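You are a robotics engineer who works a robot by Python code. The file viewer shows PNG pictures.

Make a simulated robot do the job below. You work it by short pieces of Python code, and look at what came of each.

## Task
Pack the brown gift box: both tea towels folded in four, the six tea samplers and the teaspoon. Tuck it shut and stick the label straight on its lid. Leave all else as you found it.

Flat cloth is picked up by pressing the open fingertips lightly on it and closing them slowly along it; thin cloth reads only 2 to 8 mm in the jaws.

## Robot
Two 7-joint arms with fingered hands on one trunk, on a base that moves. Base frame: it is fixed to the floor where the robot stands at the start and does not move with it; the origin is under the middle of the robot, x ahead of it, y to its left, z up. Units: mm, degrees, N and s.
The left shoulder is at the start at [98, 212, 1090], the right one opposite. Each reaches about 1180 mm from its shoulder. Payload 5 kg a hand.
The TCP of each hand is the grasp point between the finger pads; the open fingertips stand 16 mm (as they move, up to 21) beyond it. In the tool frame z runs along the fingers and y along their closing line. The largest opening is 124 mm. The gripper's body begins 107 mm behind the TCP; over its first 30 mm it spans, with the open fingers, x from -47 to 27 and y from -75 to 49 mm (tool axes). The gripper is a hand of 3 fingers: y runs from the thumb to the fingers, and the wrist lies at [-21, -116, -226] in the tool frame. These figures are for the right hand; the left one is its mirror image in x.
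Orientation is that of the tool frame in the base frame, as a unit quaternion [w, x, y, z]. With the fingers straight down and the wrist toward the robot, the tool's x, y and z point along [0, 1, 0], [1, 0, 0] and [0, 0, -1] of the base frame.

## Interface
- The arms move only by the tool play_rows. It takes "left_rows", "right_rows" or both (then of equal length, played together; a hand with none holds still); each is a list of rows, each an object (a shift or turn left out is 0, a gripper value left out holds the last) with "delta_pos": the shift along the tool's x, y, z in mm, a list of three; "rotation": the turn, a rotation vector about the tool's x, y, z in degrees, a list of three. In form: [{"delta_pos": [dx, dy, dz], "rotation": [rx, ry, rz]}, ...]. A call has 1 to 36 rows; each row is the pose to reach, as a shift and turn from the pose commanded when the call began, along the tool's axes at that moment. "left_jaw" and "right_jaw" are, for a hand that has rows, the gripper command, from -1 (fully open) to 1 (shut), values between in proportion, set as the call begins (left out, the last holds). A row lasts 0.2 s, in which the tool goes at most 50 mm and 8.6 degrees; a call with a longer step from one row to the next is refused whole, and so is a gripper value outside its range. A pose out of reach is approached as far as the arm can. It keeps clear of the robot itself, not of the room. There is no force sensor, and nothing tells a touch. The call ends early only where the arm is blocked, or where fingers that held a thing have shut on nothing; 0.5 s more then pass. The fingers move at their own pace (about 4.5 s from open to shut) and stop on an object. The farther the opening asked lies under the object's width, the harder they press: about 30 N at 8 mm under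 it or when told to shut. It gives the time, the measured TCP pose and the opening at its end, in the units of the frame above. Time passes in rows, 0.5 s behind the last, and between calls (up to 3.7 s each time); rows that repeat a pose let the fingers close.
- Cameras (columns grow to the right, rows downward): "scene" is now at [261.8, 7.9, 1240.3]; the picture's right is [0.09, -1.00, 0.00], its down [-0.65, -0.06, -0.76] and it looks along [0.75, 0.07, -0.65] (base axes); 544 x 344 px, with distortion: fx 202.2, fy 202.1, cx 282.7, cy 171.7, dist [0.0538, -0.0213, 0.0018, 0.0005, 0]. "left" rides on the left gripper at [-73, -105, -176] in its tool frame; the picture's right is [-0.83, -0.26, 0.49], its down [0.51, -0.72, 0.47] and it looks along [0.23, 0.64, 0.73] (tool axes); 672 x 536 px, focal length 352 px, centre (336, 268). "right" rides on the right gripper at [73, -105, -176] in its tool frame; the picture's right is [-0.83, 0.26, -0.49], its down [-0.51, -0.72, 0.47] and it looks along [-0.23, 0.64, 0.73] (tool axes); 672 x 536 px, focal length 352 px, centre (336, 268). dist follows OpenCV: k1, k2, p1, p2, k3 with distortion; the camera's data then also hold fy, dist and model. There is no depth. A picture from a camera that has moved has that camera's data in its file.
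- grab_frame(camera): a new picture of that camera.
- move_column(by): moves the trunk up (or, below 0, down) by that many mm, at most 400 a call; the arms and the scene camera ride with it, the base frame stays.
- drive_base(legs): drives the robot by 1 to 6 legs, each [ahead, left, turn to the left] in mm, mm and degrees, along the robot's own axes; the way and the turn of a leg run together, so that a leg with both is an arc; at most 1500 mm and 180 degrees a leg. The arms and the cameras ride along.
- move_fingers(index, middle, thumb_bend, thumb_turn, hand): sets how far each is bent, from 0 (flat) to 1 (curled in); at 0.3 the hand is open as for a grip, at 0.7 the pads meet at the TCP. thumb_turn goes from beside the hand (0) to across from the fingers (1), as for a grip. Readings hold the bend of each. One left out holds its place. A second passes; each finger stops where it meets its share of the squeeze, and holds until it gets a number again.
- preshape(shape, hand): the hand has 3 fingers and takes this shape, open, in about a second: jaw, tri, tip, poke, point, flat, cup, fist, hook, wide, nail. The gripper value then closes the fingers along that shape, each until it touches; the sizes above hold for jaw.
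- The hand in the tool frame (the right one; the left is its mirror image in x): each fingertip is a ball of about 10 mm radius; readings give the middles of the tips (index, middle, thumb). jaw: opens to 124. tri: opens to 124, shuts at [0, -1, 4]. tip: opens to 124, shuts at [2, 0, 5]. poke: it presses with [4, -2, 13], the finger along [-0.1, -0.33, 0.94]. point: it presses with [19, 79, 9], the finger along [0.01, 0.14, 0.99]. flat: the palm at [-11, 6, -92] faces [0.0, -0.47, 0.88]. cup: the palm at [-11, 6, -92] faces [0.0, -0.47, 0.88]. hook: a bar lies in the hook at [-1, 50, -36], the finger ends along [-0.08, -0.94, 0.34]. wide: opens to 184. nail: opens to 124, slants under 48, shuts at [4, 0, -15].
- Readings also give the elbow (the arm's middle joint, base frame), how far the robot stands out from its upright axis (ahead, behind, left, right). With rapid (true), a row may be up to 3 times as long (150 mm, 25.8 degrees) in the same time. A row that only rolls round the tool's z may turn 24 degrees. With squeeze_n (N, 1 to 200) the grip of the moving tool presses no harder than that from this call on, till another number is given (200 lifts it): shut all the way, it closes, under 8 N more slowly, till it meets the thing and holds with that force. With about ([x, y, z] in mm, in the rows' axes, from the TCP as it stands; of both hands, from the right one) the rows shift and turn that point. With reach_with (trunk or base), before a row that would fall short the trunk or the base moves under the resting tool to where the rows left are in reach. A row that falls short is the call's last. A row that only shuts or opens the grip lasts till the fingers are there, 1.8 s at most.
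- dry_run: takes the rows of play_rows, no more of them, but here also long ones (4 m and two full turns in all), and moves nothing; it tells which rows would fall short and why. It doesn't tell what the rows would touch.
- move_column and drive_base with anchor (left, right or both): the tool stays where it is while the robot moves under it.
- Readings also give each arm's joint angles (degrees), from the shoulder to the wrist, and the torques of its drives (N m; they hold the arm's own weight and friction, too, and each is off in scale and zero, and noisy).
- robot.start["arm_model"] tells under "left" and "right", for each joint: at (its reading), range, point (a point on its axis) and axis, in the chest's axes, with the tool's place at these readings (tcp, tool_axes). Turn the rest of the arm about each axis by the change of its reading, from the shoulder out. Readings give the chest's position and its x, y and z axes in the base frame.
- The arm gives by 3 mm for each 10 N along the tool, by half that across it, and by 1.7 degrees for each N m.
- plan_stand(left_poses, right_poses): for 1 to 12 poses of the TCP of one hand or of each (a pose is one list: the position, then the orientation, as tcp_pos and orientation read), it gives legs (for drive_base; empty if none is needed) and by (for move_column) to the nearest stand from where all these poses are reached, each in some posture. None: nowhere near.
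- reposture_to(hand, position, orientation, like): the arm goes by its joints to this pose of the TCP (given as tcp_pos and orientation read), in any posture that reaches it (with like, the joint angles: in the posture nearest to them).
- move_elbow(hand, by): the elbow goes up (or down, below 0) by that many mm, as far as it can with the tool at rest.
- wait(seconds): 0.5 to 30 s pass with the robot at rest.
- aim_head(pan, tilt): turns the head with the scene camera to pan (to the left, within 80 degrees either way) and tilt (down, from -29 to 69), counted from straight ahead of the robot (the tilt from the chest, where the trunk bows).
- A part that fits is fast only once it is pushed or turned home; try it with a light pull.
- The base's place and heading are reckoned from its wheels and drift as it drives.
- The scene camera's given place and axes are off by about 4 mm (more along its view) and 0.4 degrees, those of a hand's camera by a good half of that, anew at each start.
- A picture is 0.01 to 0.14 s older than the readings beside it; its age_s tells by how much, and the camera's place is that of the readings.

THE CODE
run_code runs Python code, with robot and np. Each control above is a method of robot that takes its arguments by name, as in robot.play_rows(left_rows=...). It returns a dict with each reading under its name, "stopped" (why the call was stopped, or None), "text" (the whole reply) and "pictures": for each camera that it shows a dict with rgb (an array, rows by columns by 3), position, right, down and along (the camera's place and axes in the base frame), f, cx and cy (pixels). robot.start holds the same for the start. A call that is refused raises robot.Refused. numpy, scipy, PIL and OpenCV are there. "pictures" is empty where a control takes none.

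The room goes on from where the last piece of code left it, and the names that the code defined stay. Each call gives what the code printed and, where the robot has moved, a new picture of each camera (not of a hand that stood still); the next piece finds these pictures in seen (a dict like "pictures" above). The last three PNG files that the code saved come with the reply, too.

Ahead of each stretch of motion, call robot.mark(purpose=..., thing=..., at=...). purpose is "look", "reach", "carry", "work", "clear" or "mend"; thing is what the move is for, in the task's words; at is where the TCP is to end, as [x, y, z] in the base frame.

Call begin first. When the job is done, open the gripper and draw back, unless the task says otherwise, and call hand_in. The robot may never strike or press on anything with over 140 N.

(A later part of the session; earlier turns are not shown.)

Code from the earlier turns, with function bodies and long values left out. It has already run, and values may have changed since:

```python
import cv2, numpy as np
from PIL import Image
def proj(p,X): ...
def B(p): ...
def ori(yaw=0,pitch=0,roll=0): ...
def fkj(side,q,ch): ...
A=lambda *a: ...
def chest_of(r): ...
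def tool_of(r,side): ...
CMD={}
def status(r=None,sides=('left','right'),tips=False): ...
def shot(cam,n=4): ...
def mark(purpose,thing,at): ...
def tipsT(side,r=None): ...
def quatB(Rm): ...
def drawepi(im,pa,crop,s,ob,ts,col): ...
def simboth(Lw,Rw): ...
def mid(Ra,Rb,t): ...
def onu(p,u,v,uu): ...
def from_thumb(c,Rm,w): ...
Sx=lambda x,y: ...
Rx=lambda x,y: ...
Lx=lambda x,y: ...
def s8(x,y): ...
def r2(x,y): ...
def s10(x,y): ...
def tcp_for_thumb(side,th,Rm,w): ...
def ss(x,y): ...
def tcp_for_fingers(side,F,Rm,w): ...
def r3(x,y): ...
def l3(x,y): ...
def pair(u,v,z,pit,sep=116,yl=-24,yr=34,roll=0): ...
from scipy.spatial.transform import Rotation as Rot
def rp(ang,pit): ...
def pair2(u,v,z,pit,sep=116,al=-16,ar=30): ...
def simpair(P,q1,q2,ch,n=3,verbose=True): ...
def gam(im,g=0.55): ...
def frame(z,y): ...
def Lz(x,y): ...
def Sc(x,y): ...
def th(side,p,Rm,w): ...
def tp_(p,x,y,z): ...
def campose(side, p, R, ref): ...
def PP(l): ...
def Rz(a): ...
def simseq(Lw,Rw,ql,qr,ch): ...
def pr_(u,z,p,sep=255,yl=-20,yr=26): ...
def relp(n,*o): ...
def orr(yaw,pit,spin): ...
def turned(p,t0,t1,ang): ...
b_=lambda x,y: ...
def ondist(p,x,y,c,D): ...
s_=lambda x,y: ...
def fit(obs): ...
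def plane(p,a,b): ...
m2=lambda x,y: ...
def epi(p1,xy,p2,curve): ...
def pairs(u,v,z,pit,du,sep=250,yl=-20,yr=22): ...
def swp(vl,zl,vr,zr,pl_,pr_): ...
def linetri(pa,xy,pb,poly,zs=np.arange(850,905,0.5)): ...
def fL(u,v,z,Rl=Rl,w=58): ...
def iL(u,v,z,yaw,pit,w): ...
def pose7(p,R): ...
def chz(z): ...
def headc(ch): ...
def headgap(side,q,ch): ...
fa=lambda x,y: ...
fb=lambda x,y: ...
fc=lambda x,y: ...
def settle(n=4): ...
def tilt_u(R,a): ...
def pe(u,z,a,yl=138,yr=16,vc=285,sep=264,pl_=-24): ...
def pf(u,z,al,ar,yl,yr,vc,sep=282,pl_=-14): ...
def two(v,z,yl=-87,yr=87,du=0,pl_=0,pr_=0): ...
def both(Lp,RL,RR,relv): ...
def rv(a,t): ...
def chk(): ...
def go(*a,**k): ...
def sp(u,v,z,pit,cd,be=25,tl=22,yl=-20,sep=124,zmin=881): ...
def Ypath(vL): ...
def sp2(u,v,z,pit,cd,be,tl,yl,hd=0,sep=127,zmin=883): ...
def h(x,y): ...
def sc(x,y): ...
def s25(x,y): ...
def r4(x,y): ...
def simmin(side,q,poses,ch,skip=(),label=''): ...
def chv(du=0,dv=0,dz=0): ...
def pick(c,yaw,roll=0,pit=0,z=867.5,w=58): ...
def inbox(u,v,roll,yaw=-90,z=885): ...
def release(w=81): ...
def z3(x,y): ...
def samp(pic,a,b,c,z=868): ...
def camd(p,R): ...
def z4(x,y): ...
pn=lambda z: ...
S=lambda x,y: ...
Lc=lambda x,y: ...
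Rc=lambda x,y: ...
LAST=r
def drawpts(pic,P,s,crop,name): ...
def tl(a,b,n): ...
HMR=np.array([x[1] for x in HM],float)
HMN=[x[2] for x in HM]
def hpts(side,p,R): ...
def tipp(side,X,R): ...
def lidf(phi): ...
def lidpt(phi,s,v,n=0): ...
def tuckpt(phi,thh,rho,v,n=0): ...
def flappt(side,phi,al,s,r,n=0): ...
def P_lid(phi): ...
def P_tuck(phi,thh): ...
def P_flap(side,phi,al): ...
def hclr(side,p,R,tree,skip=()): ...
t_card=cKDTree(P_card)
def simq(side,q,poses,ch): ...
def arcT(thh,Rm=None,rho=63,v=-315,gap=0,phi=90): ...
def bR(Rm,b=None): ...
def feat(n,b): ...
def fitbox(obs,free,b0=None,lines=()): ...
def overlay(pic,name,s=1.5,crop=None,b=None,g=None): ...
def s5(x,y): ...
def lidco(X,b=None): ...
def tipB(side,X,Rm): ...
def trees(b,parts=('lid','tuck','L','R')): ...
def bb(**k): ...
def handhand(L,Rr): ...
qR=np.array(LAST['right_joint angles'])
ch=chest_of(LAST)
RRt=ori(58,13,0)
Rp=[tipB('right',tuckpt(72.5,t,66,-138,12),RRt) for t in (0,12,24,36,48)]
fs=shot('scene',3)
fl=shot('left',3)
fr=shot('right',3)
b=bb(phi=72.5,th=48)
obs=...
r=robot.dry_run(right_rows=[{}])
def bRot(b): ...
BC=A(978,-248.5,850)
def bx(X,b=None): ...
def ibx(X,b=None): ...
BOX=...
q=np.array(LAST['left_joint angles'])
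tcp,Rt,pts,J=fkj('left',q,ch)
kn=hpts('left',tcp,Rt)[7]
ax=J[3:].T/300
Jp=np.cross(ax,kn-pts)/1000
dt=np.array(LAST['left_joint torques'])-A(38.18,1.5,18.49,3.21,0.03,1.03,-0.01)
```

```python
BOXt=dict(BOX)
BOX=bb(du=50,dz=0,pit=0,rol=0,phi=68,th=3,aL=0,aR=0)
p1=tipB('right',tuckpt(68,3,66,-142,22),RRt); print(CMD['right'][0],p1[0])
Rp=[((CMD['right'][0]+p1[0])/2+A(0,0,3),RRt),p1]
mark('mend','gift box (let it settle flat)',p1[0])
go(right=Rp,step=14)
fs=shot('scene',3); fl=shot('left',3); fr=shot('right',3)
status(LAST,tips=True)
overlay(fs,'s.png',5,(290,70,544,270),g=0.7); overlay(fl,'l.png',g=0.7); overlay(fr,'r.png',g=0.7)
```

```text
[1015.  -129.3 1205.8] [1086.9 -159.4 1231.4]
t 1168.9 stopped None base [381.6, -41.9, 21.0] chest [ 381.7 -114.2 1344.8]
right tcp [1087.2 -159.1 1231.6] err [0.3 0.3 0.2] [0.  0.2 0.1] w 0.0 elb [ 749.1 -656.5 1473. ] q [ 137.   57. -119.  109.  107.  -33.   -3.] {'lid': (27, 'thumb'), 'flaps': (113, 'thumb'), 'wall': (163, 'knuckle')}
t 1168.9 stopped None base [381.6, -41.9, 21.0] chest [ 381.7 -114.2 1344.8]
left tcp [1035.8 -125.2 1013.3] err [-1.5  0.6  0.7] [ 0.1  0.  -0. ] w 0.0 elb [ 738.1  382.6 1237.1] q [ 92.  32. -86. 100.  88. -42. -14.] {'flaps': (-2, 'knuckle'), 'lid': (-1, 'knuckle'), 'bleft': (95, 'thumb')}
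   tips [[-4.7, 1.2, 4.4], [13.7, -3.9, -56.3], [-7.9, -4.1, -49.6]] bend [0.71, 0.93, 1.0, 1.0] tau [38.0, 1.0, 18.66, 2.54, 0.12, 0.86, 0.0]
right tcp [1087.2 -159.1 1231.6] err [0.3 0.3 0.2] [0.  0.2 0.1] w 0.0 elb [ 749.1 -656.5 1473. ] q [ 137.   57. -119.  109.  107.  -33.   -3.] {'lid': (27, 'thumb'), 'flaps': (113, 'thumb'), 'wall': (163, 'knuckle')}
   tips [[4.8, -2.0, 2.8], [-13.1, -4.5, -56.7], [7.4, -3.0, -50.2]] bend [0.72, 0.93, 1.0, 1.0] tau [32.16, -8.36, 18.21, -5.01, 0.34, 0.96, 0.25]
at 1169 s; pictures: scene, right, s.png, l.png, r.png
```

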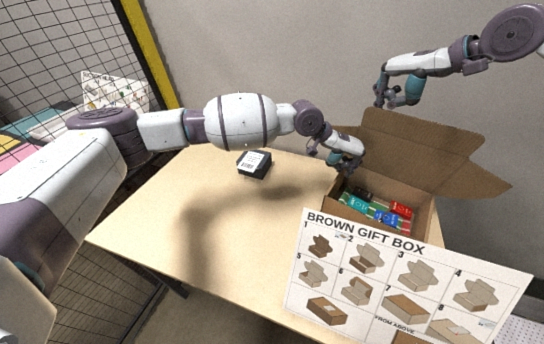

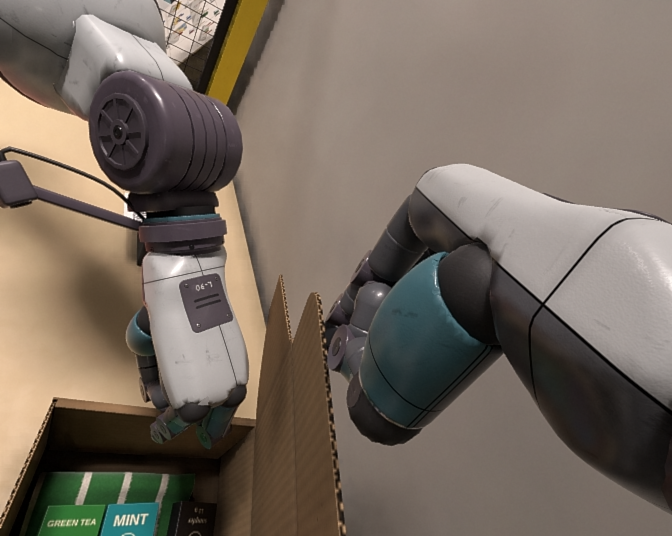

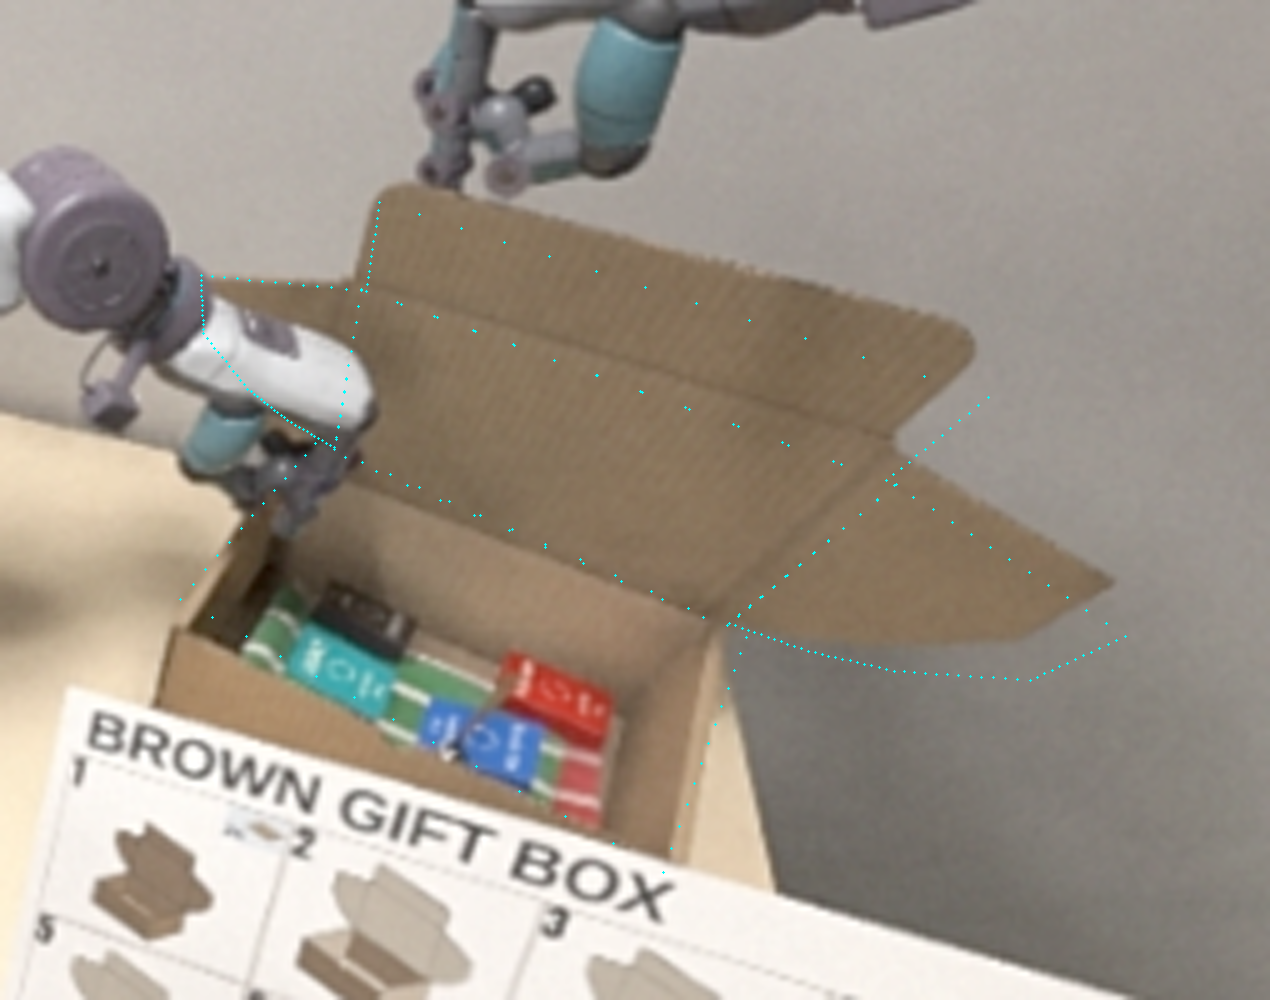

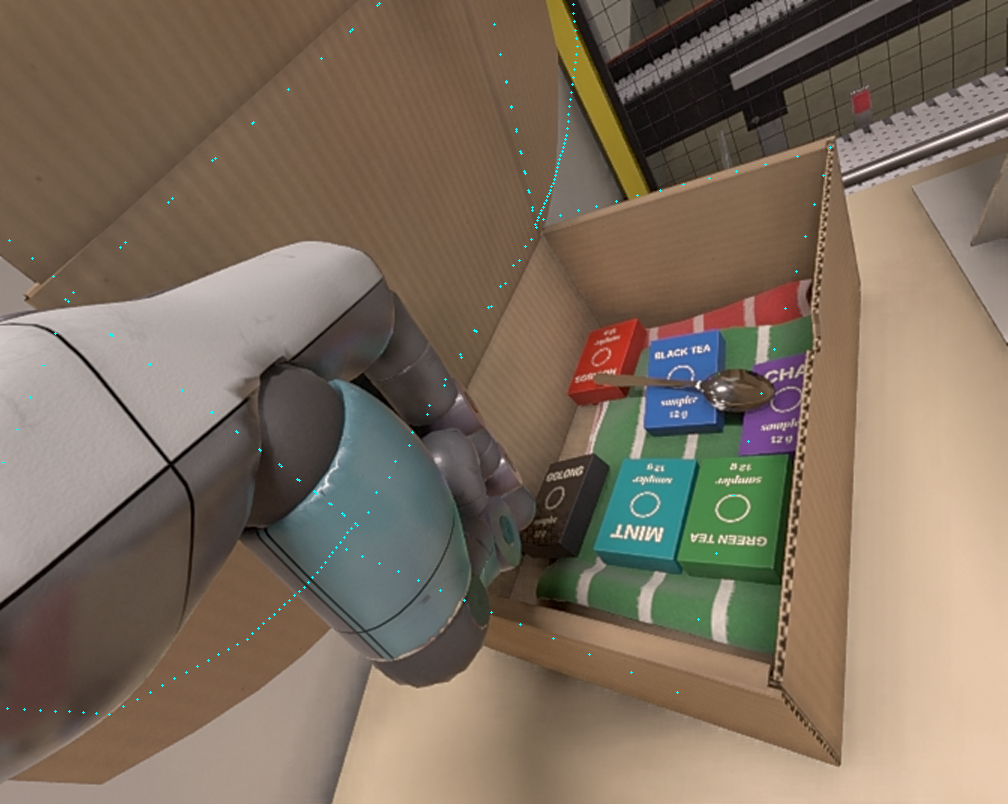

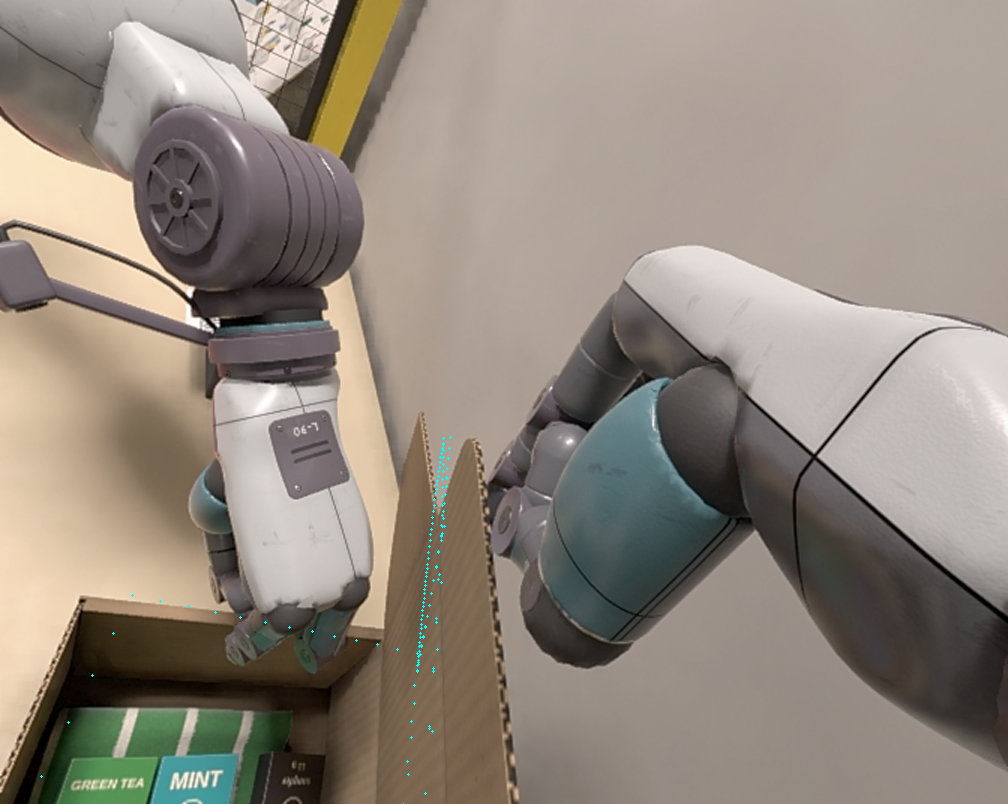

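```python
obs=[(fl,'FLt',*h(779,688)),(fl,'FLb',*h(840,765)),(fl,'FRt',*h(833,140)),(fl,'CL',*h(33,289)),(fl,'FRb',*h(861,288)),
     (fr,'FLt',*h(81,598)),(fr,'L1',*h(421,414)),(fr,'HL',*h(383,636)),
     (fs,'FLt',*s5(174,628)),(fs,'CR',*s5(896,440)),(fs,'R1',*s5(1113,581)),(fs,'R2',*s5(1022,636)),(fs,'CL',*s5(354,282))]
BOX=fitbox(obs,['du','dv','yaw','phi','th','aR','aL'],lines=[(fs,'TL','TR',*s5(500,203)),(fs,'TL','TR',*s5(800,282)),(fr,'TL','TR',*h(490,560)),(fr,'TL','TR',*h(510,750))])
print([ (n,np.round(feat(n,BOX))) for n in ('FLb','FRb','BLb','BRb')])
for s in ('left','right'):
    H=hpts(s,*tool_of(LAST,s)); print(s,[(HMN[i],np.round(lidco(H[i])).tolist(),round(abs(lidco(H[i])[2])-HMR[i])) for i in (0,2,7,9,14,18,19,20)])
overlay(fs,'s.png',5,(290,70,544,270),g=0.7); overlay(fl,'l.png',g=0.7); overlay(fr,'r.png',g=0.7)
```

```text
{'du': 37.0, 'dv': 5.3, 'yaw': -14.1, 'phi': 74.8, 'th': 1.2, 'aL': -0.1, 'aR': -2.5, 'dz': 0.0, 'pit': 0.0, 'rol': 0.0}
[('lFLt', 2.1), ('lFLb', 1.4), ('lFRt', 1.9), ('lCL', 1.5), ('lFRb', 4.4), ('rFLt', 4.1), ('rL1', 1.4), ('rHL', 5.7), ('sFLt', 3.4), ('sCR', 2.3), ('sR1', 2.0), ('sR2', 2.1), ('sCL', 1.3)] [ 0.9  0.  -0.3 -0.3]
[('FLb', array([951., -74., 850.])), ('FRb', array([ 879., -362.,  850.])), ('BLb', array([1153., -125.,  850.])), ('BRb', array([1081., -413.,  850.]))]
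left [('tip', [62.0, -133.0, -101.0], 91), ('dip', [88.0, -140.0, -93.0], 82), ('mmcp', [159.0, -134.0, -41.0], 28), ('mpip', [104.0, -147.0, -54.0], 42), ('tip_', [104.0, -105.0, -111.0], 99), ('palm', [180.0, -121.0, -66.0], 38), ('palm', [200.0, -89.0, -82.0], 52), ('palm', [223.0, -55.0, -96.0], 61)]
right [('tip', [258.0, -146.0, 11.0], 1), ('dip', [284.0, -141.0, 17.0], 6), ('mmcp', [356.0, -140.0, 68.0], 55), ('mpip', [303.0, -124.0, 52.0], 40), ('tip_', [296.0, -181.0, 10.0], -2), ('palm', [375.0, -162.0, 48.0], 20), ('palm', [390.0, -200.0, 42.0], 12), ('palm', [408.0, -239.0, 39.0], 4)]
at 1169 s; pictures: s.png, l.png, r.png
```

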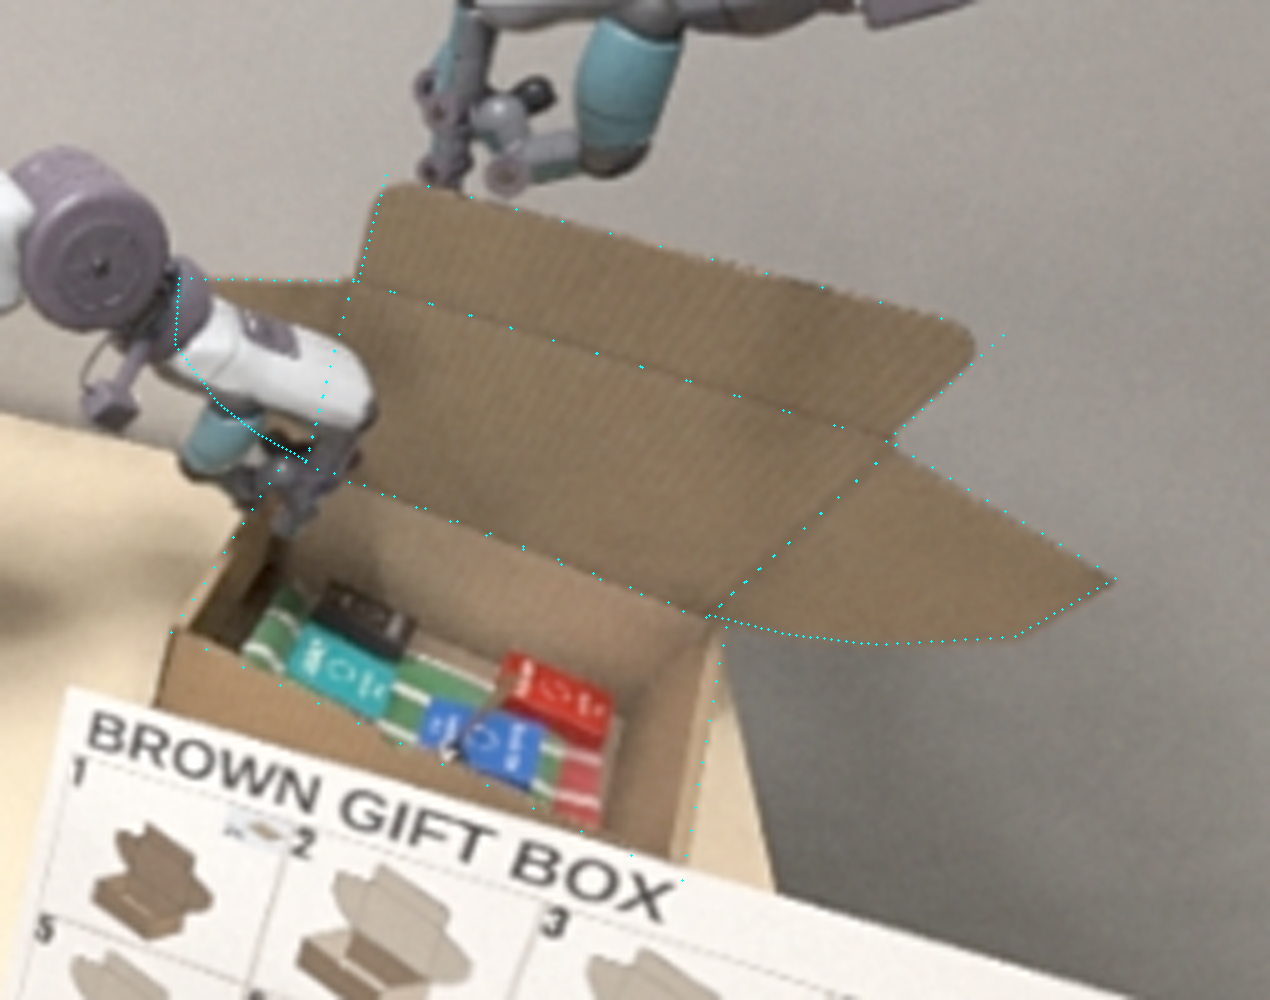

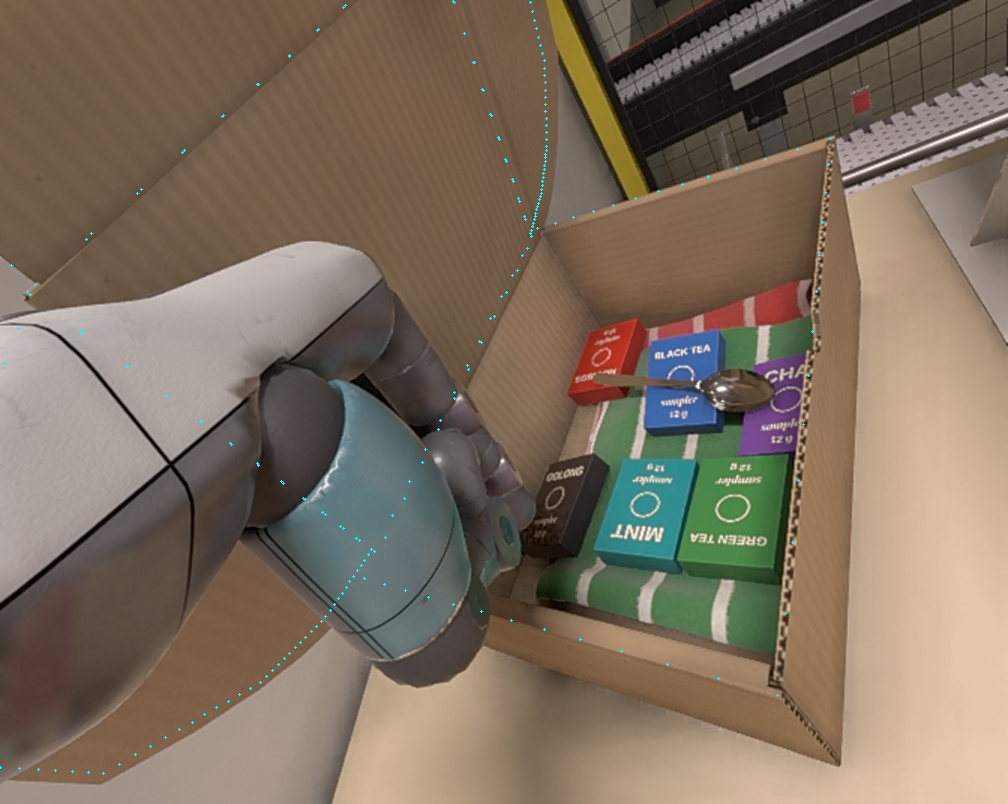

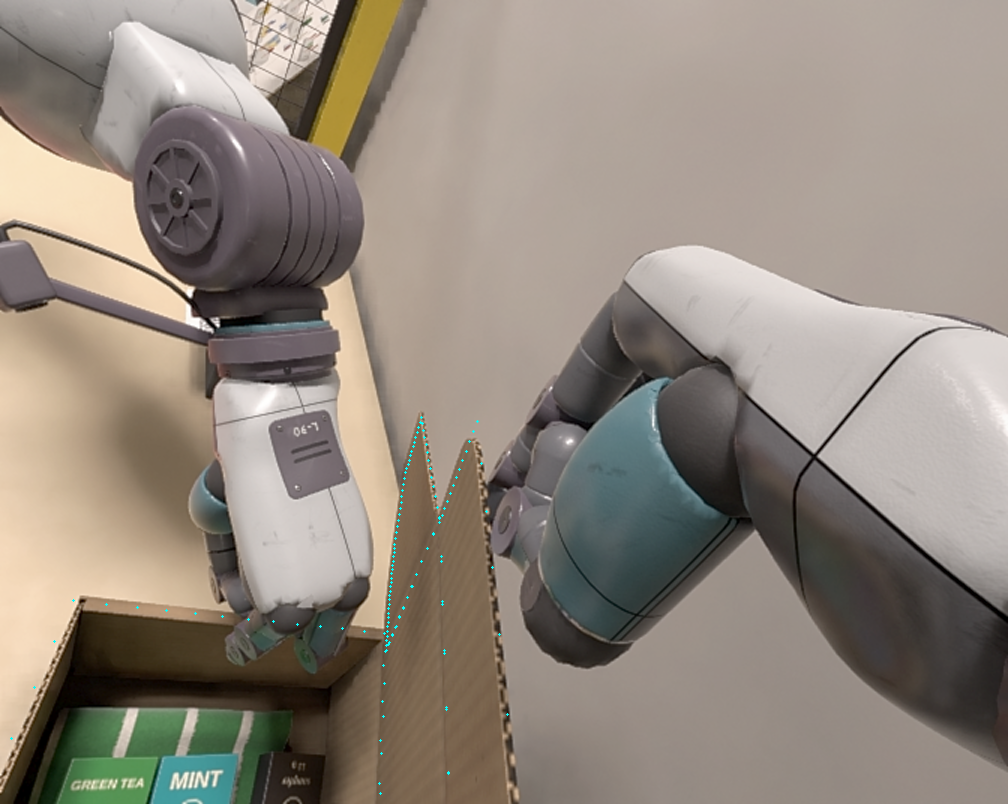

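```python
qL=np.array(LAST['left_joint angles']); qR=np.array(LAST['right_joint angles']); ch=chest_of(LAST)
RLp=ori(-75,14,0)
Lp=[tipB('left',(930,-118,1006),mid(CMD['left'][1],RLp,0.5)),tipB('left',(897,-104.5,995),RLp)]
RRt=ori(58,13,4)
Rp=[tipB('right',tuckpt(74.8,1,76,-168,11),mid(CMD['right'][1],RRt,0.5)),tipB('right',tuckpt(74,1,85,-190,10),RRt)]
simpair(list(zip(Lp,Rp)),qL,qR,ch)
print(hclr('left',*Lp[-1],t_card),hclr('right',*Rp[-1],trees(BOX),('tip','d0')))
mark('reach','gift box wall and tuck flap edge',Lp[-1][0])
go(left=Lp,right=Rp,step=25)
fs=shot('scene',4); fl=shot('left',3); fr=shot('right',3)
overlay(fs,'s.png',5,(290,70,544,270),g=0.7); overlay(fl,'l.png',g=0.7); overlay(fr,'r.png',g=0.7)
```

```text
[1040. -140. 1128.] err 0 gap 157 L [ 89  36 -85 104  92 -41 -21] R [ 137   60 -118  110  111  -36   -6] {'flaps': (9, 'lknuckle'), 'lid': (10, 'lknuckle')}
[1020. -140. 1126.] err 0 gap 200 L [ 87  40 -84 107  96 -40 -29] R [ 137   63 -116  110  115  -38   -9] {'flaps': (43, 'lknuckle'), 'lid': (44, 'lknuckle')}
(100, 'cam') (20, 'dip')
t 1170.9 stopped None base [381.6, -41.8, 21.0] chest [ 381.7 -114.2 1344.5]
left tcp [975.  -80.7 999.2] err [0.2 0.3 0.6] [-0.  -0.1  0.1] w 0.0 elb [ 682.7  436.5 1217. ] q [ 87.  40. -84. 107.  96. -40. -29.] {'flaps': (62, 'knuckle'), 'lid': (67, 'knuckle'), 'bleft': (82, 'knuckle')}
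right tcp [1065.4 -198.7 1252.4] err [ 0.6 -0.2 -0.6] [ 0.1  0.  -0.3] w 0.0 elb [ 718.  -690.  1454.1] q [ 137.   63. -116.  110.  114.  -38.   -9.] {'lid': (48, 'knuckle'), 'flaps': (136, 'thumb'), 'wall': (181, 'knuckle')}
at 1171 s; pictures: scene, right, left, s.png, l.png, r.png
```

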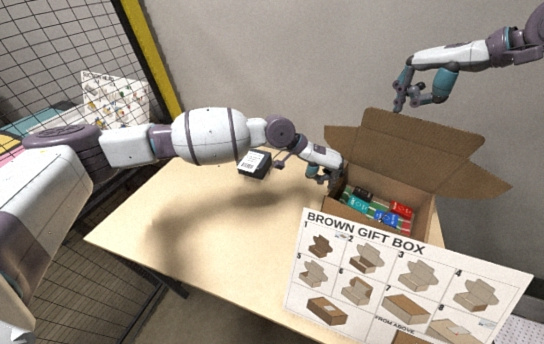

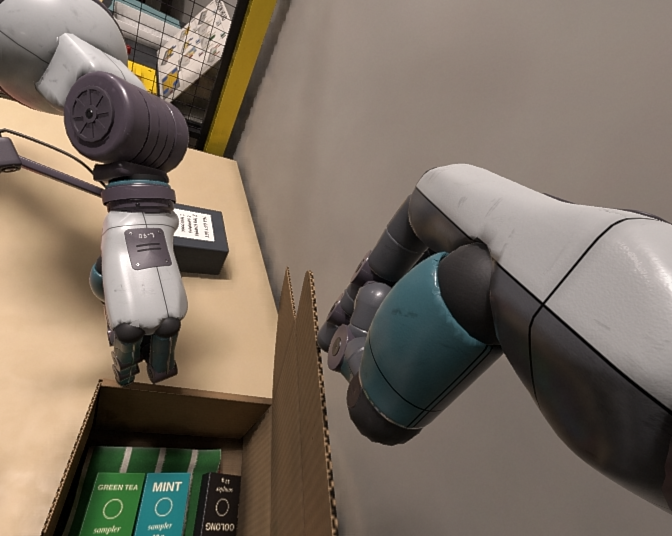

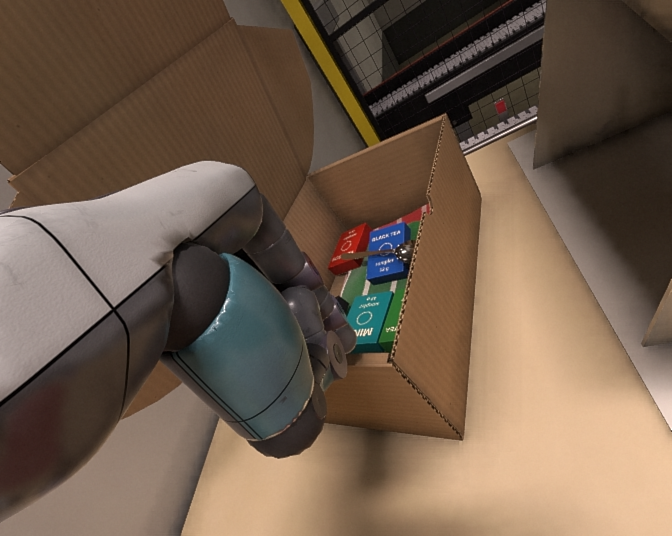

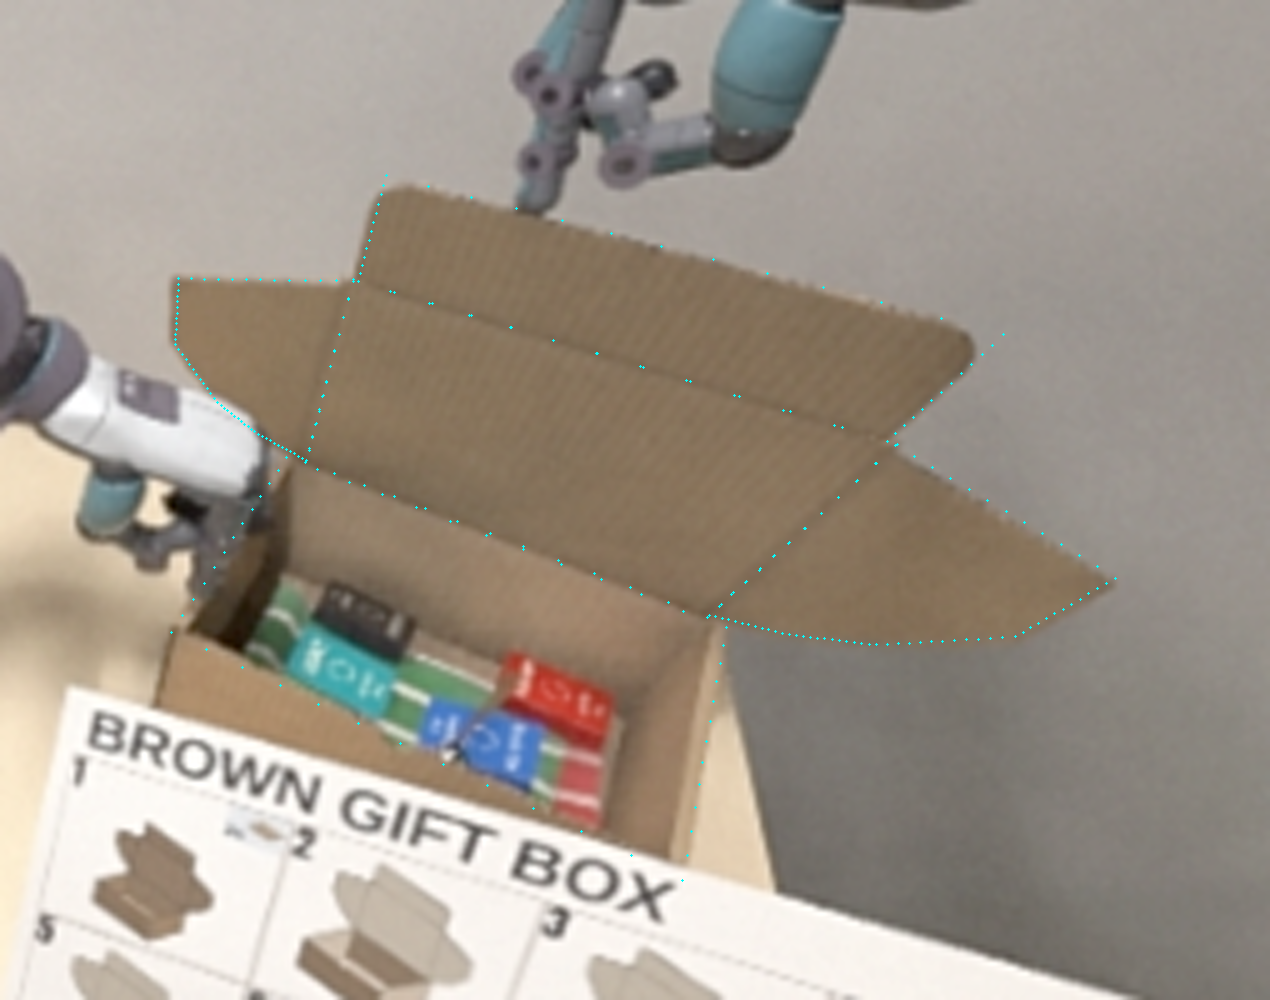

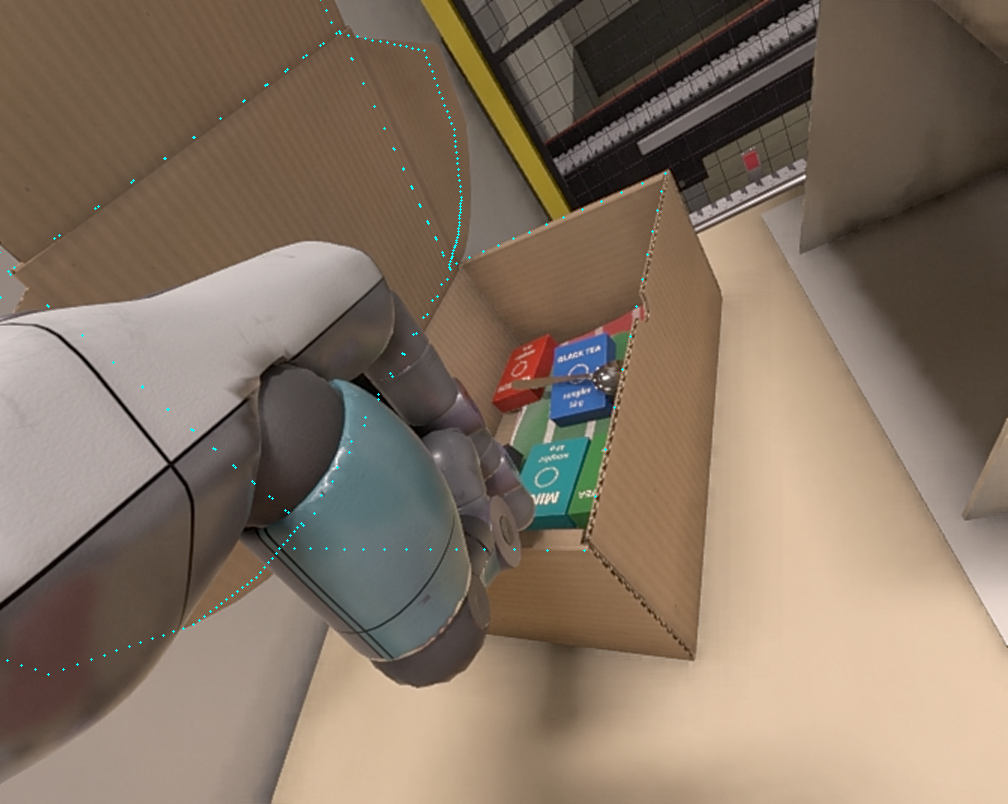

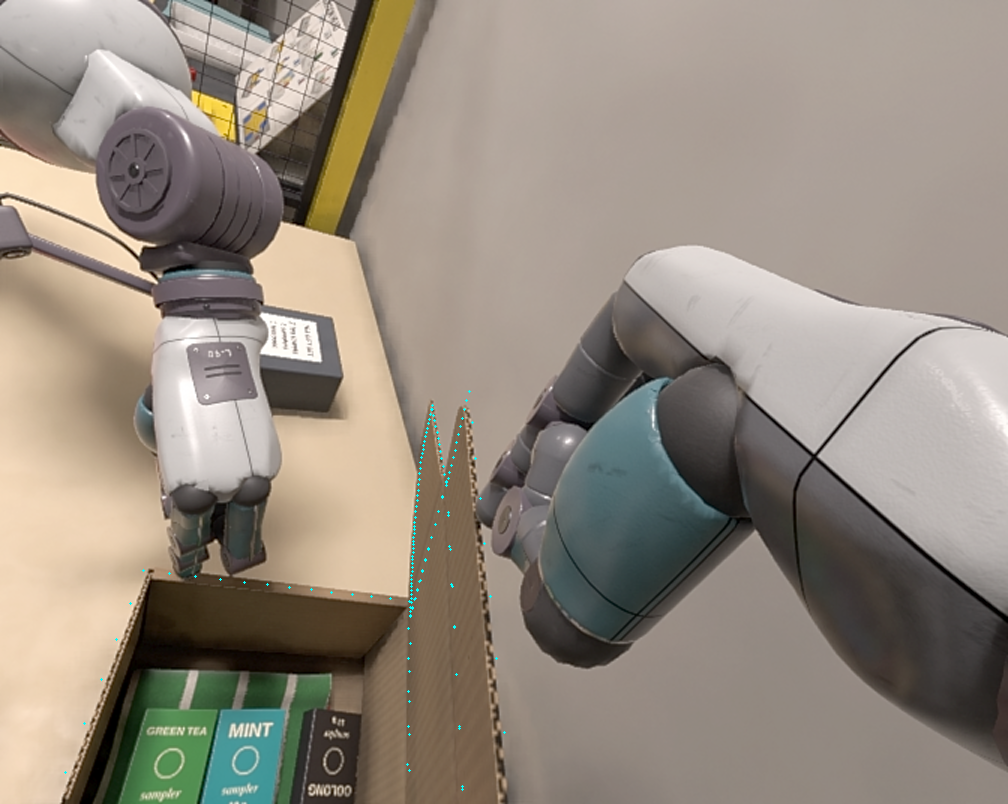

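```python
def ring(pic,X,r,name,s=8,half=(45,45),g=0.6,extra=()):
    c=proj(pic,B(X))[0]; x0=int(max(0,c[0]-half[0])); y0=int(max(0,c[1]-half[1]))
    img=pic['rgb'][y0:y0+2*half[1],x0:x0+2*half[0]]; img=(255*(img/255.)**g).astype(np.uint8)
    im=cv2.resize(img,None,fx=s,fy=s,interpolation=cv2.INTER_CUBIC)
    d=B(X)-np.array(pic['position']); d/=np.linalg.norm(d); e1=np.cross(d,[0,0,1]); e1/=np.linalg.norm(e1); e2=np.cross(d,e1)
    Pp=[B(X)+r*(np.cos(a)*e1+np.sin(a)*e2) for a in np.linspace(0,6.28,24)]
    for q in proj(pic,np.array(Pp)): cv2.circle(im,(int((q[0]+.5-x0)*s),int((q[1]+.5-y0)*s)),1,(255,255,0),-1)
    for a,b in extra:
        for q in proj(pic,np.array([B(a+(b-a)*t) for t in np.linspace(0,1,80)])):
            if abs(q).max()<3000: cv2.circle(im,(int((q[0]+.5-x0)*s),int((q[1]+.5-y0)*s)),1,(0,255,255),-1)
    return im
tR=tipsT('right')[0]; tL=tipsT('left')[0]
print(lidco(tR),ibx(tL))
E=[(feat('TL',BOX),feat('TR',BOX))]
W=[(bx(A(875,-100,974)),bx(A(1081,-100,974))),(bx(A(875,-109,974)),bx(A(1081,-109,974)))]
Image.fromarray(np.hstack([ring(fr,tR,10,'',extra=E),ring(fs,tR,10,'',s=18,half=(20,20),extra=E)])).save('r.png')
Image.fromarray(np.hstack([ring(fl,tL,10,'',extra=W),ring(fs,tL,10,'',s=18,half=(20,20),extra=W)])).save('l.png')
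Image.fromarray(ring(fr,tL,10,'',extra=W)).save('s.png')
```

```text
[ 282.5 -192.8    3.6] [ 896.7 -104.8  995.2]
at 1171 s; pictures: r.png, l.png, s.png
```

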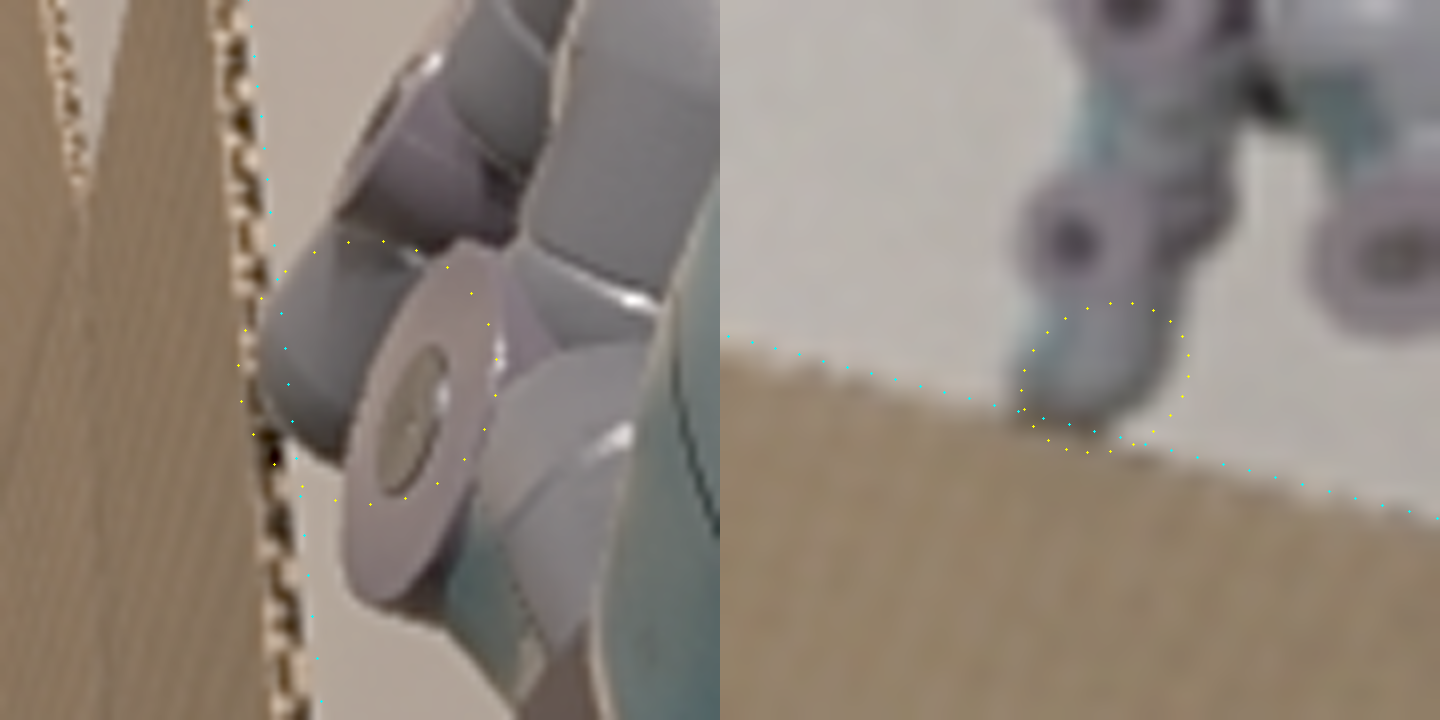

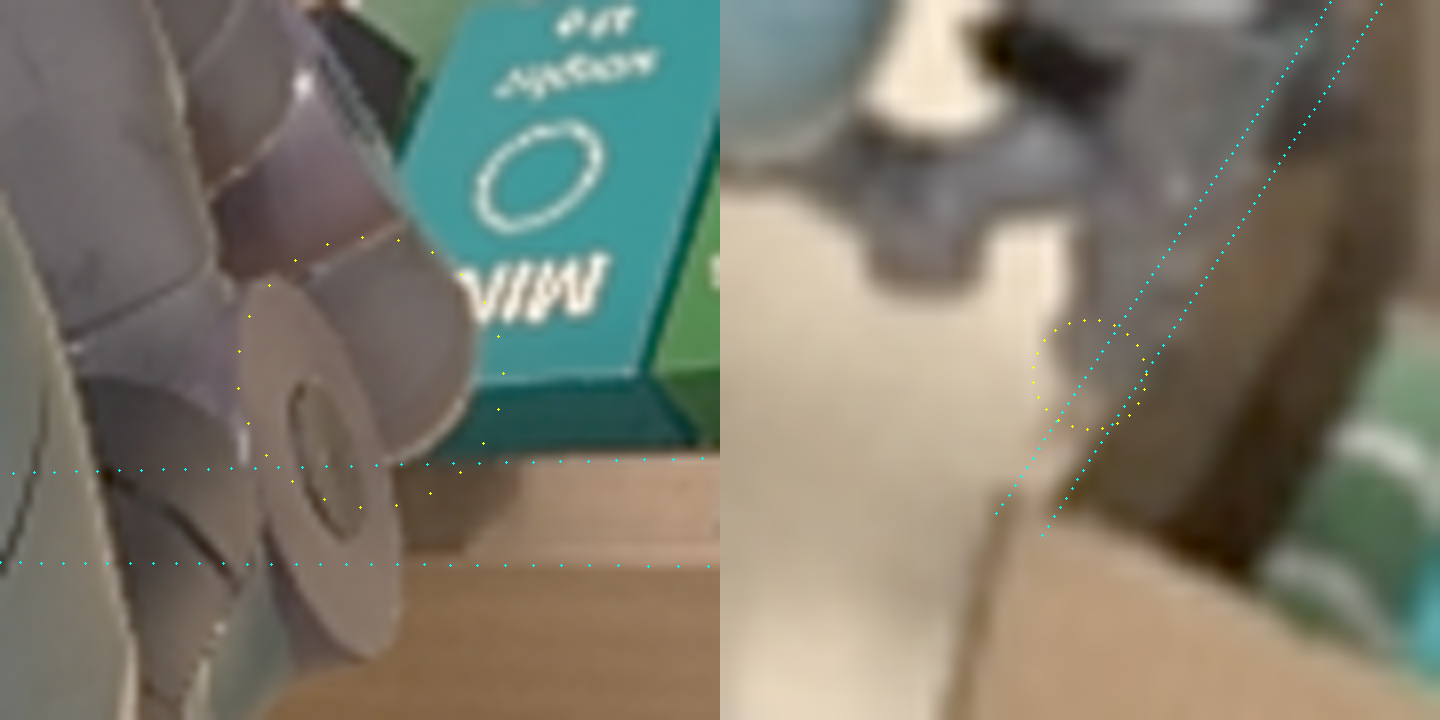

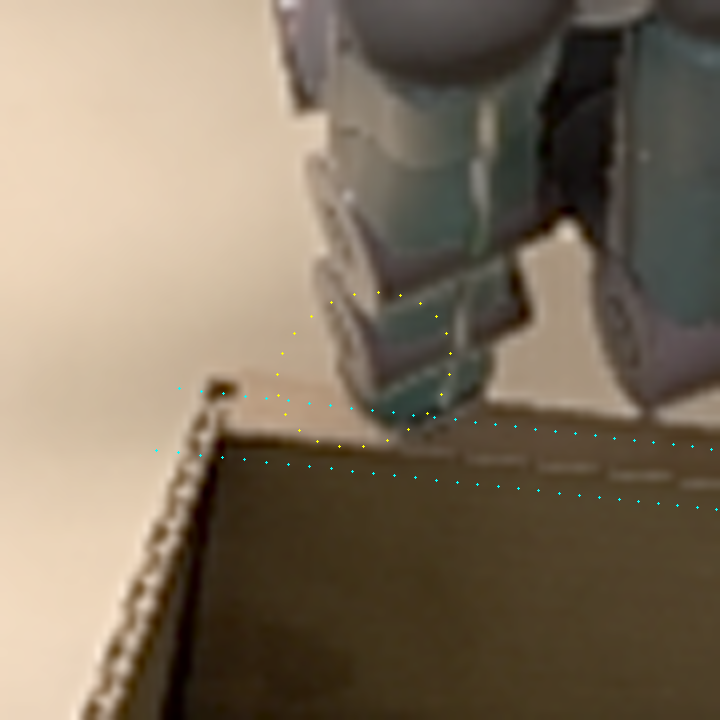

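```python
def tipA(side,X,Rm):
    t=np.array(LAST[side+'_fingertips'][0]); return (bx(X)-Rm@t,Rm)
Lp=[tipA('left',(897,-104.3,986),RLp)]+[tipA('left',(897,-104.3,981),RLp)]*3
R1=ori(58,13,9)
Rp=[tipA('right',lidpt(ps,s,-192.8),mid(RRt,R1,t)) for ps,s,t in ((73.5,282.6,0.1),(70,282.8,0.4),(66,283.1,0.7),(61,283.3,1))]
mark('work','tuck flap of the gift box',Rp[-1][0])
go(left=Lp,right=Rp,step=14)
fs=shot('scene',4); fl=shot('left',3); fr=shot('right',3)
status(LAST,tips=True)
b=bb(phi=60,th=2)
tR=tipsT('right')[0]; E=[(feat('TL',b),feat('TR',b))]
Image.fromarray(np.hstack([ring(fr,tR,10,'',extra=E),ring(fs,tR,10,'',s=18,half=(20,20),extra=E)])).save('r.png')
overlay(fs,'s.png',5,(290,70,544,270),b,g=0.7); overlay(fl,'l.png',b=b,g=0.7)
```

```text
t 1172.8 stopped None base [381.6, -41.9, 21.0] chest [ 381.6 -114.6 1344.2]
left tcp [975.5 -81.1 985.8] err [ 0.1 -0.8  0.8] [-0.2 -0.1  0.1] w 0.0 elb [ 681.2  434.9 1208.9] q [ 86.  40. -85. 106.  96. -40. -30.] {'flaps': (63, 'knuckle'), 'lid': (66, 'knuckle'), 'bleft': (68, 'knuckle')}
right tcp [1001.  -182.2 1226.9] err [0.1 0.2 0.7] [0.  0.  0.1] w 0.0 elb [ 701.2 -705.9 1441. ] q [ 137.   66. -118.  118.  113.  -36.   -4.] {'lid': (46, 'knuckle'), 'flaps': (122, 'knuckle'), 'sign': (236, 'thumb')}
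t 1172.8 stopped None base [381.6, -41.9, 21.0] chest [ 381.6 -114.6 1344.2]
left tcp [975.5 -81.1 985.8] err [ 0.1 -0.8  0.8] [-0.2 -0.1  0.1] w 0.0 elb [ 681.2  434.9 1208.9] q [ 86.  40. -85. 106.  96. -40. -30.] {'flaps': (63, 'knuckle'), 'lid': (66, 'knuckle'), 'bleft': (68, 'knuckle')}
   tips [[-3.7, 1.8, 3.8], [13.7, -3.9, -56.3], [-7.9, -4.1, -49.6]] bend [0.71, 0.93, 1.0, 1.0] tau [33.11, 3.91, 16.15, 3.48, 0.02, 0.17, -0.03]
right tcp [1001.  -182.2 1226.9] err [0.1 0.2 0.7] [0.  0.  0.1] w 0.0 elb [ 701.2 -705.9 1441. ] q [ 137.   66. -118.  118.  113.  -36.   -4.] {'lid': (46, 'knuckle'), 'flaps': (122, 'knuckle'), 'sign': (236, 'thumb')}
   tips [[5.2, -3.4, 1.4], [-13.1, -4.5, -56.7], [7.4, -3.0, -50.2]] bend [0.72, 0.93, 1.0, 1.0] tau [24.94, -10.98, 16.48, -3.59, 0.57, 0.52, -0.03]
at 1173 s; pictures: scene, right, left, r.png, s.png, l.png
```

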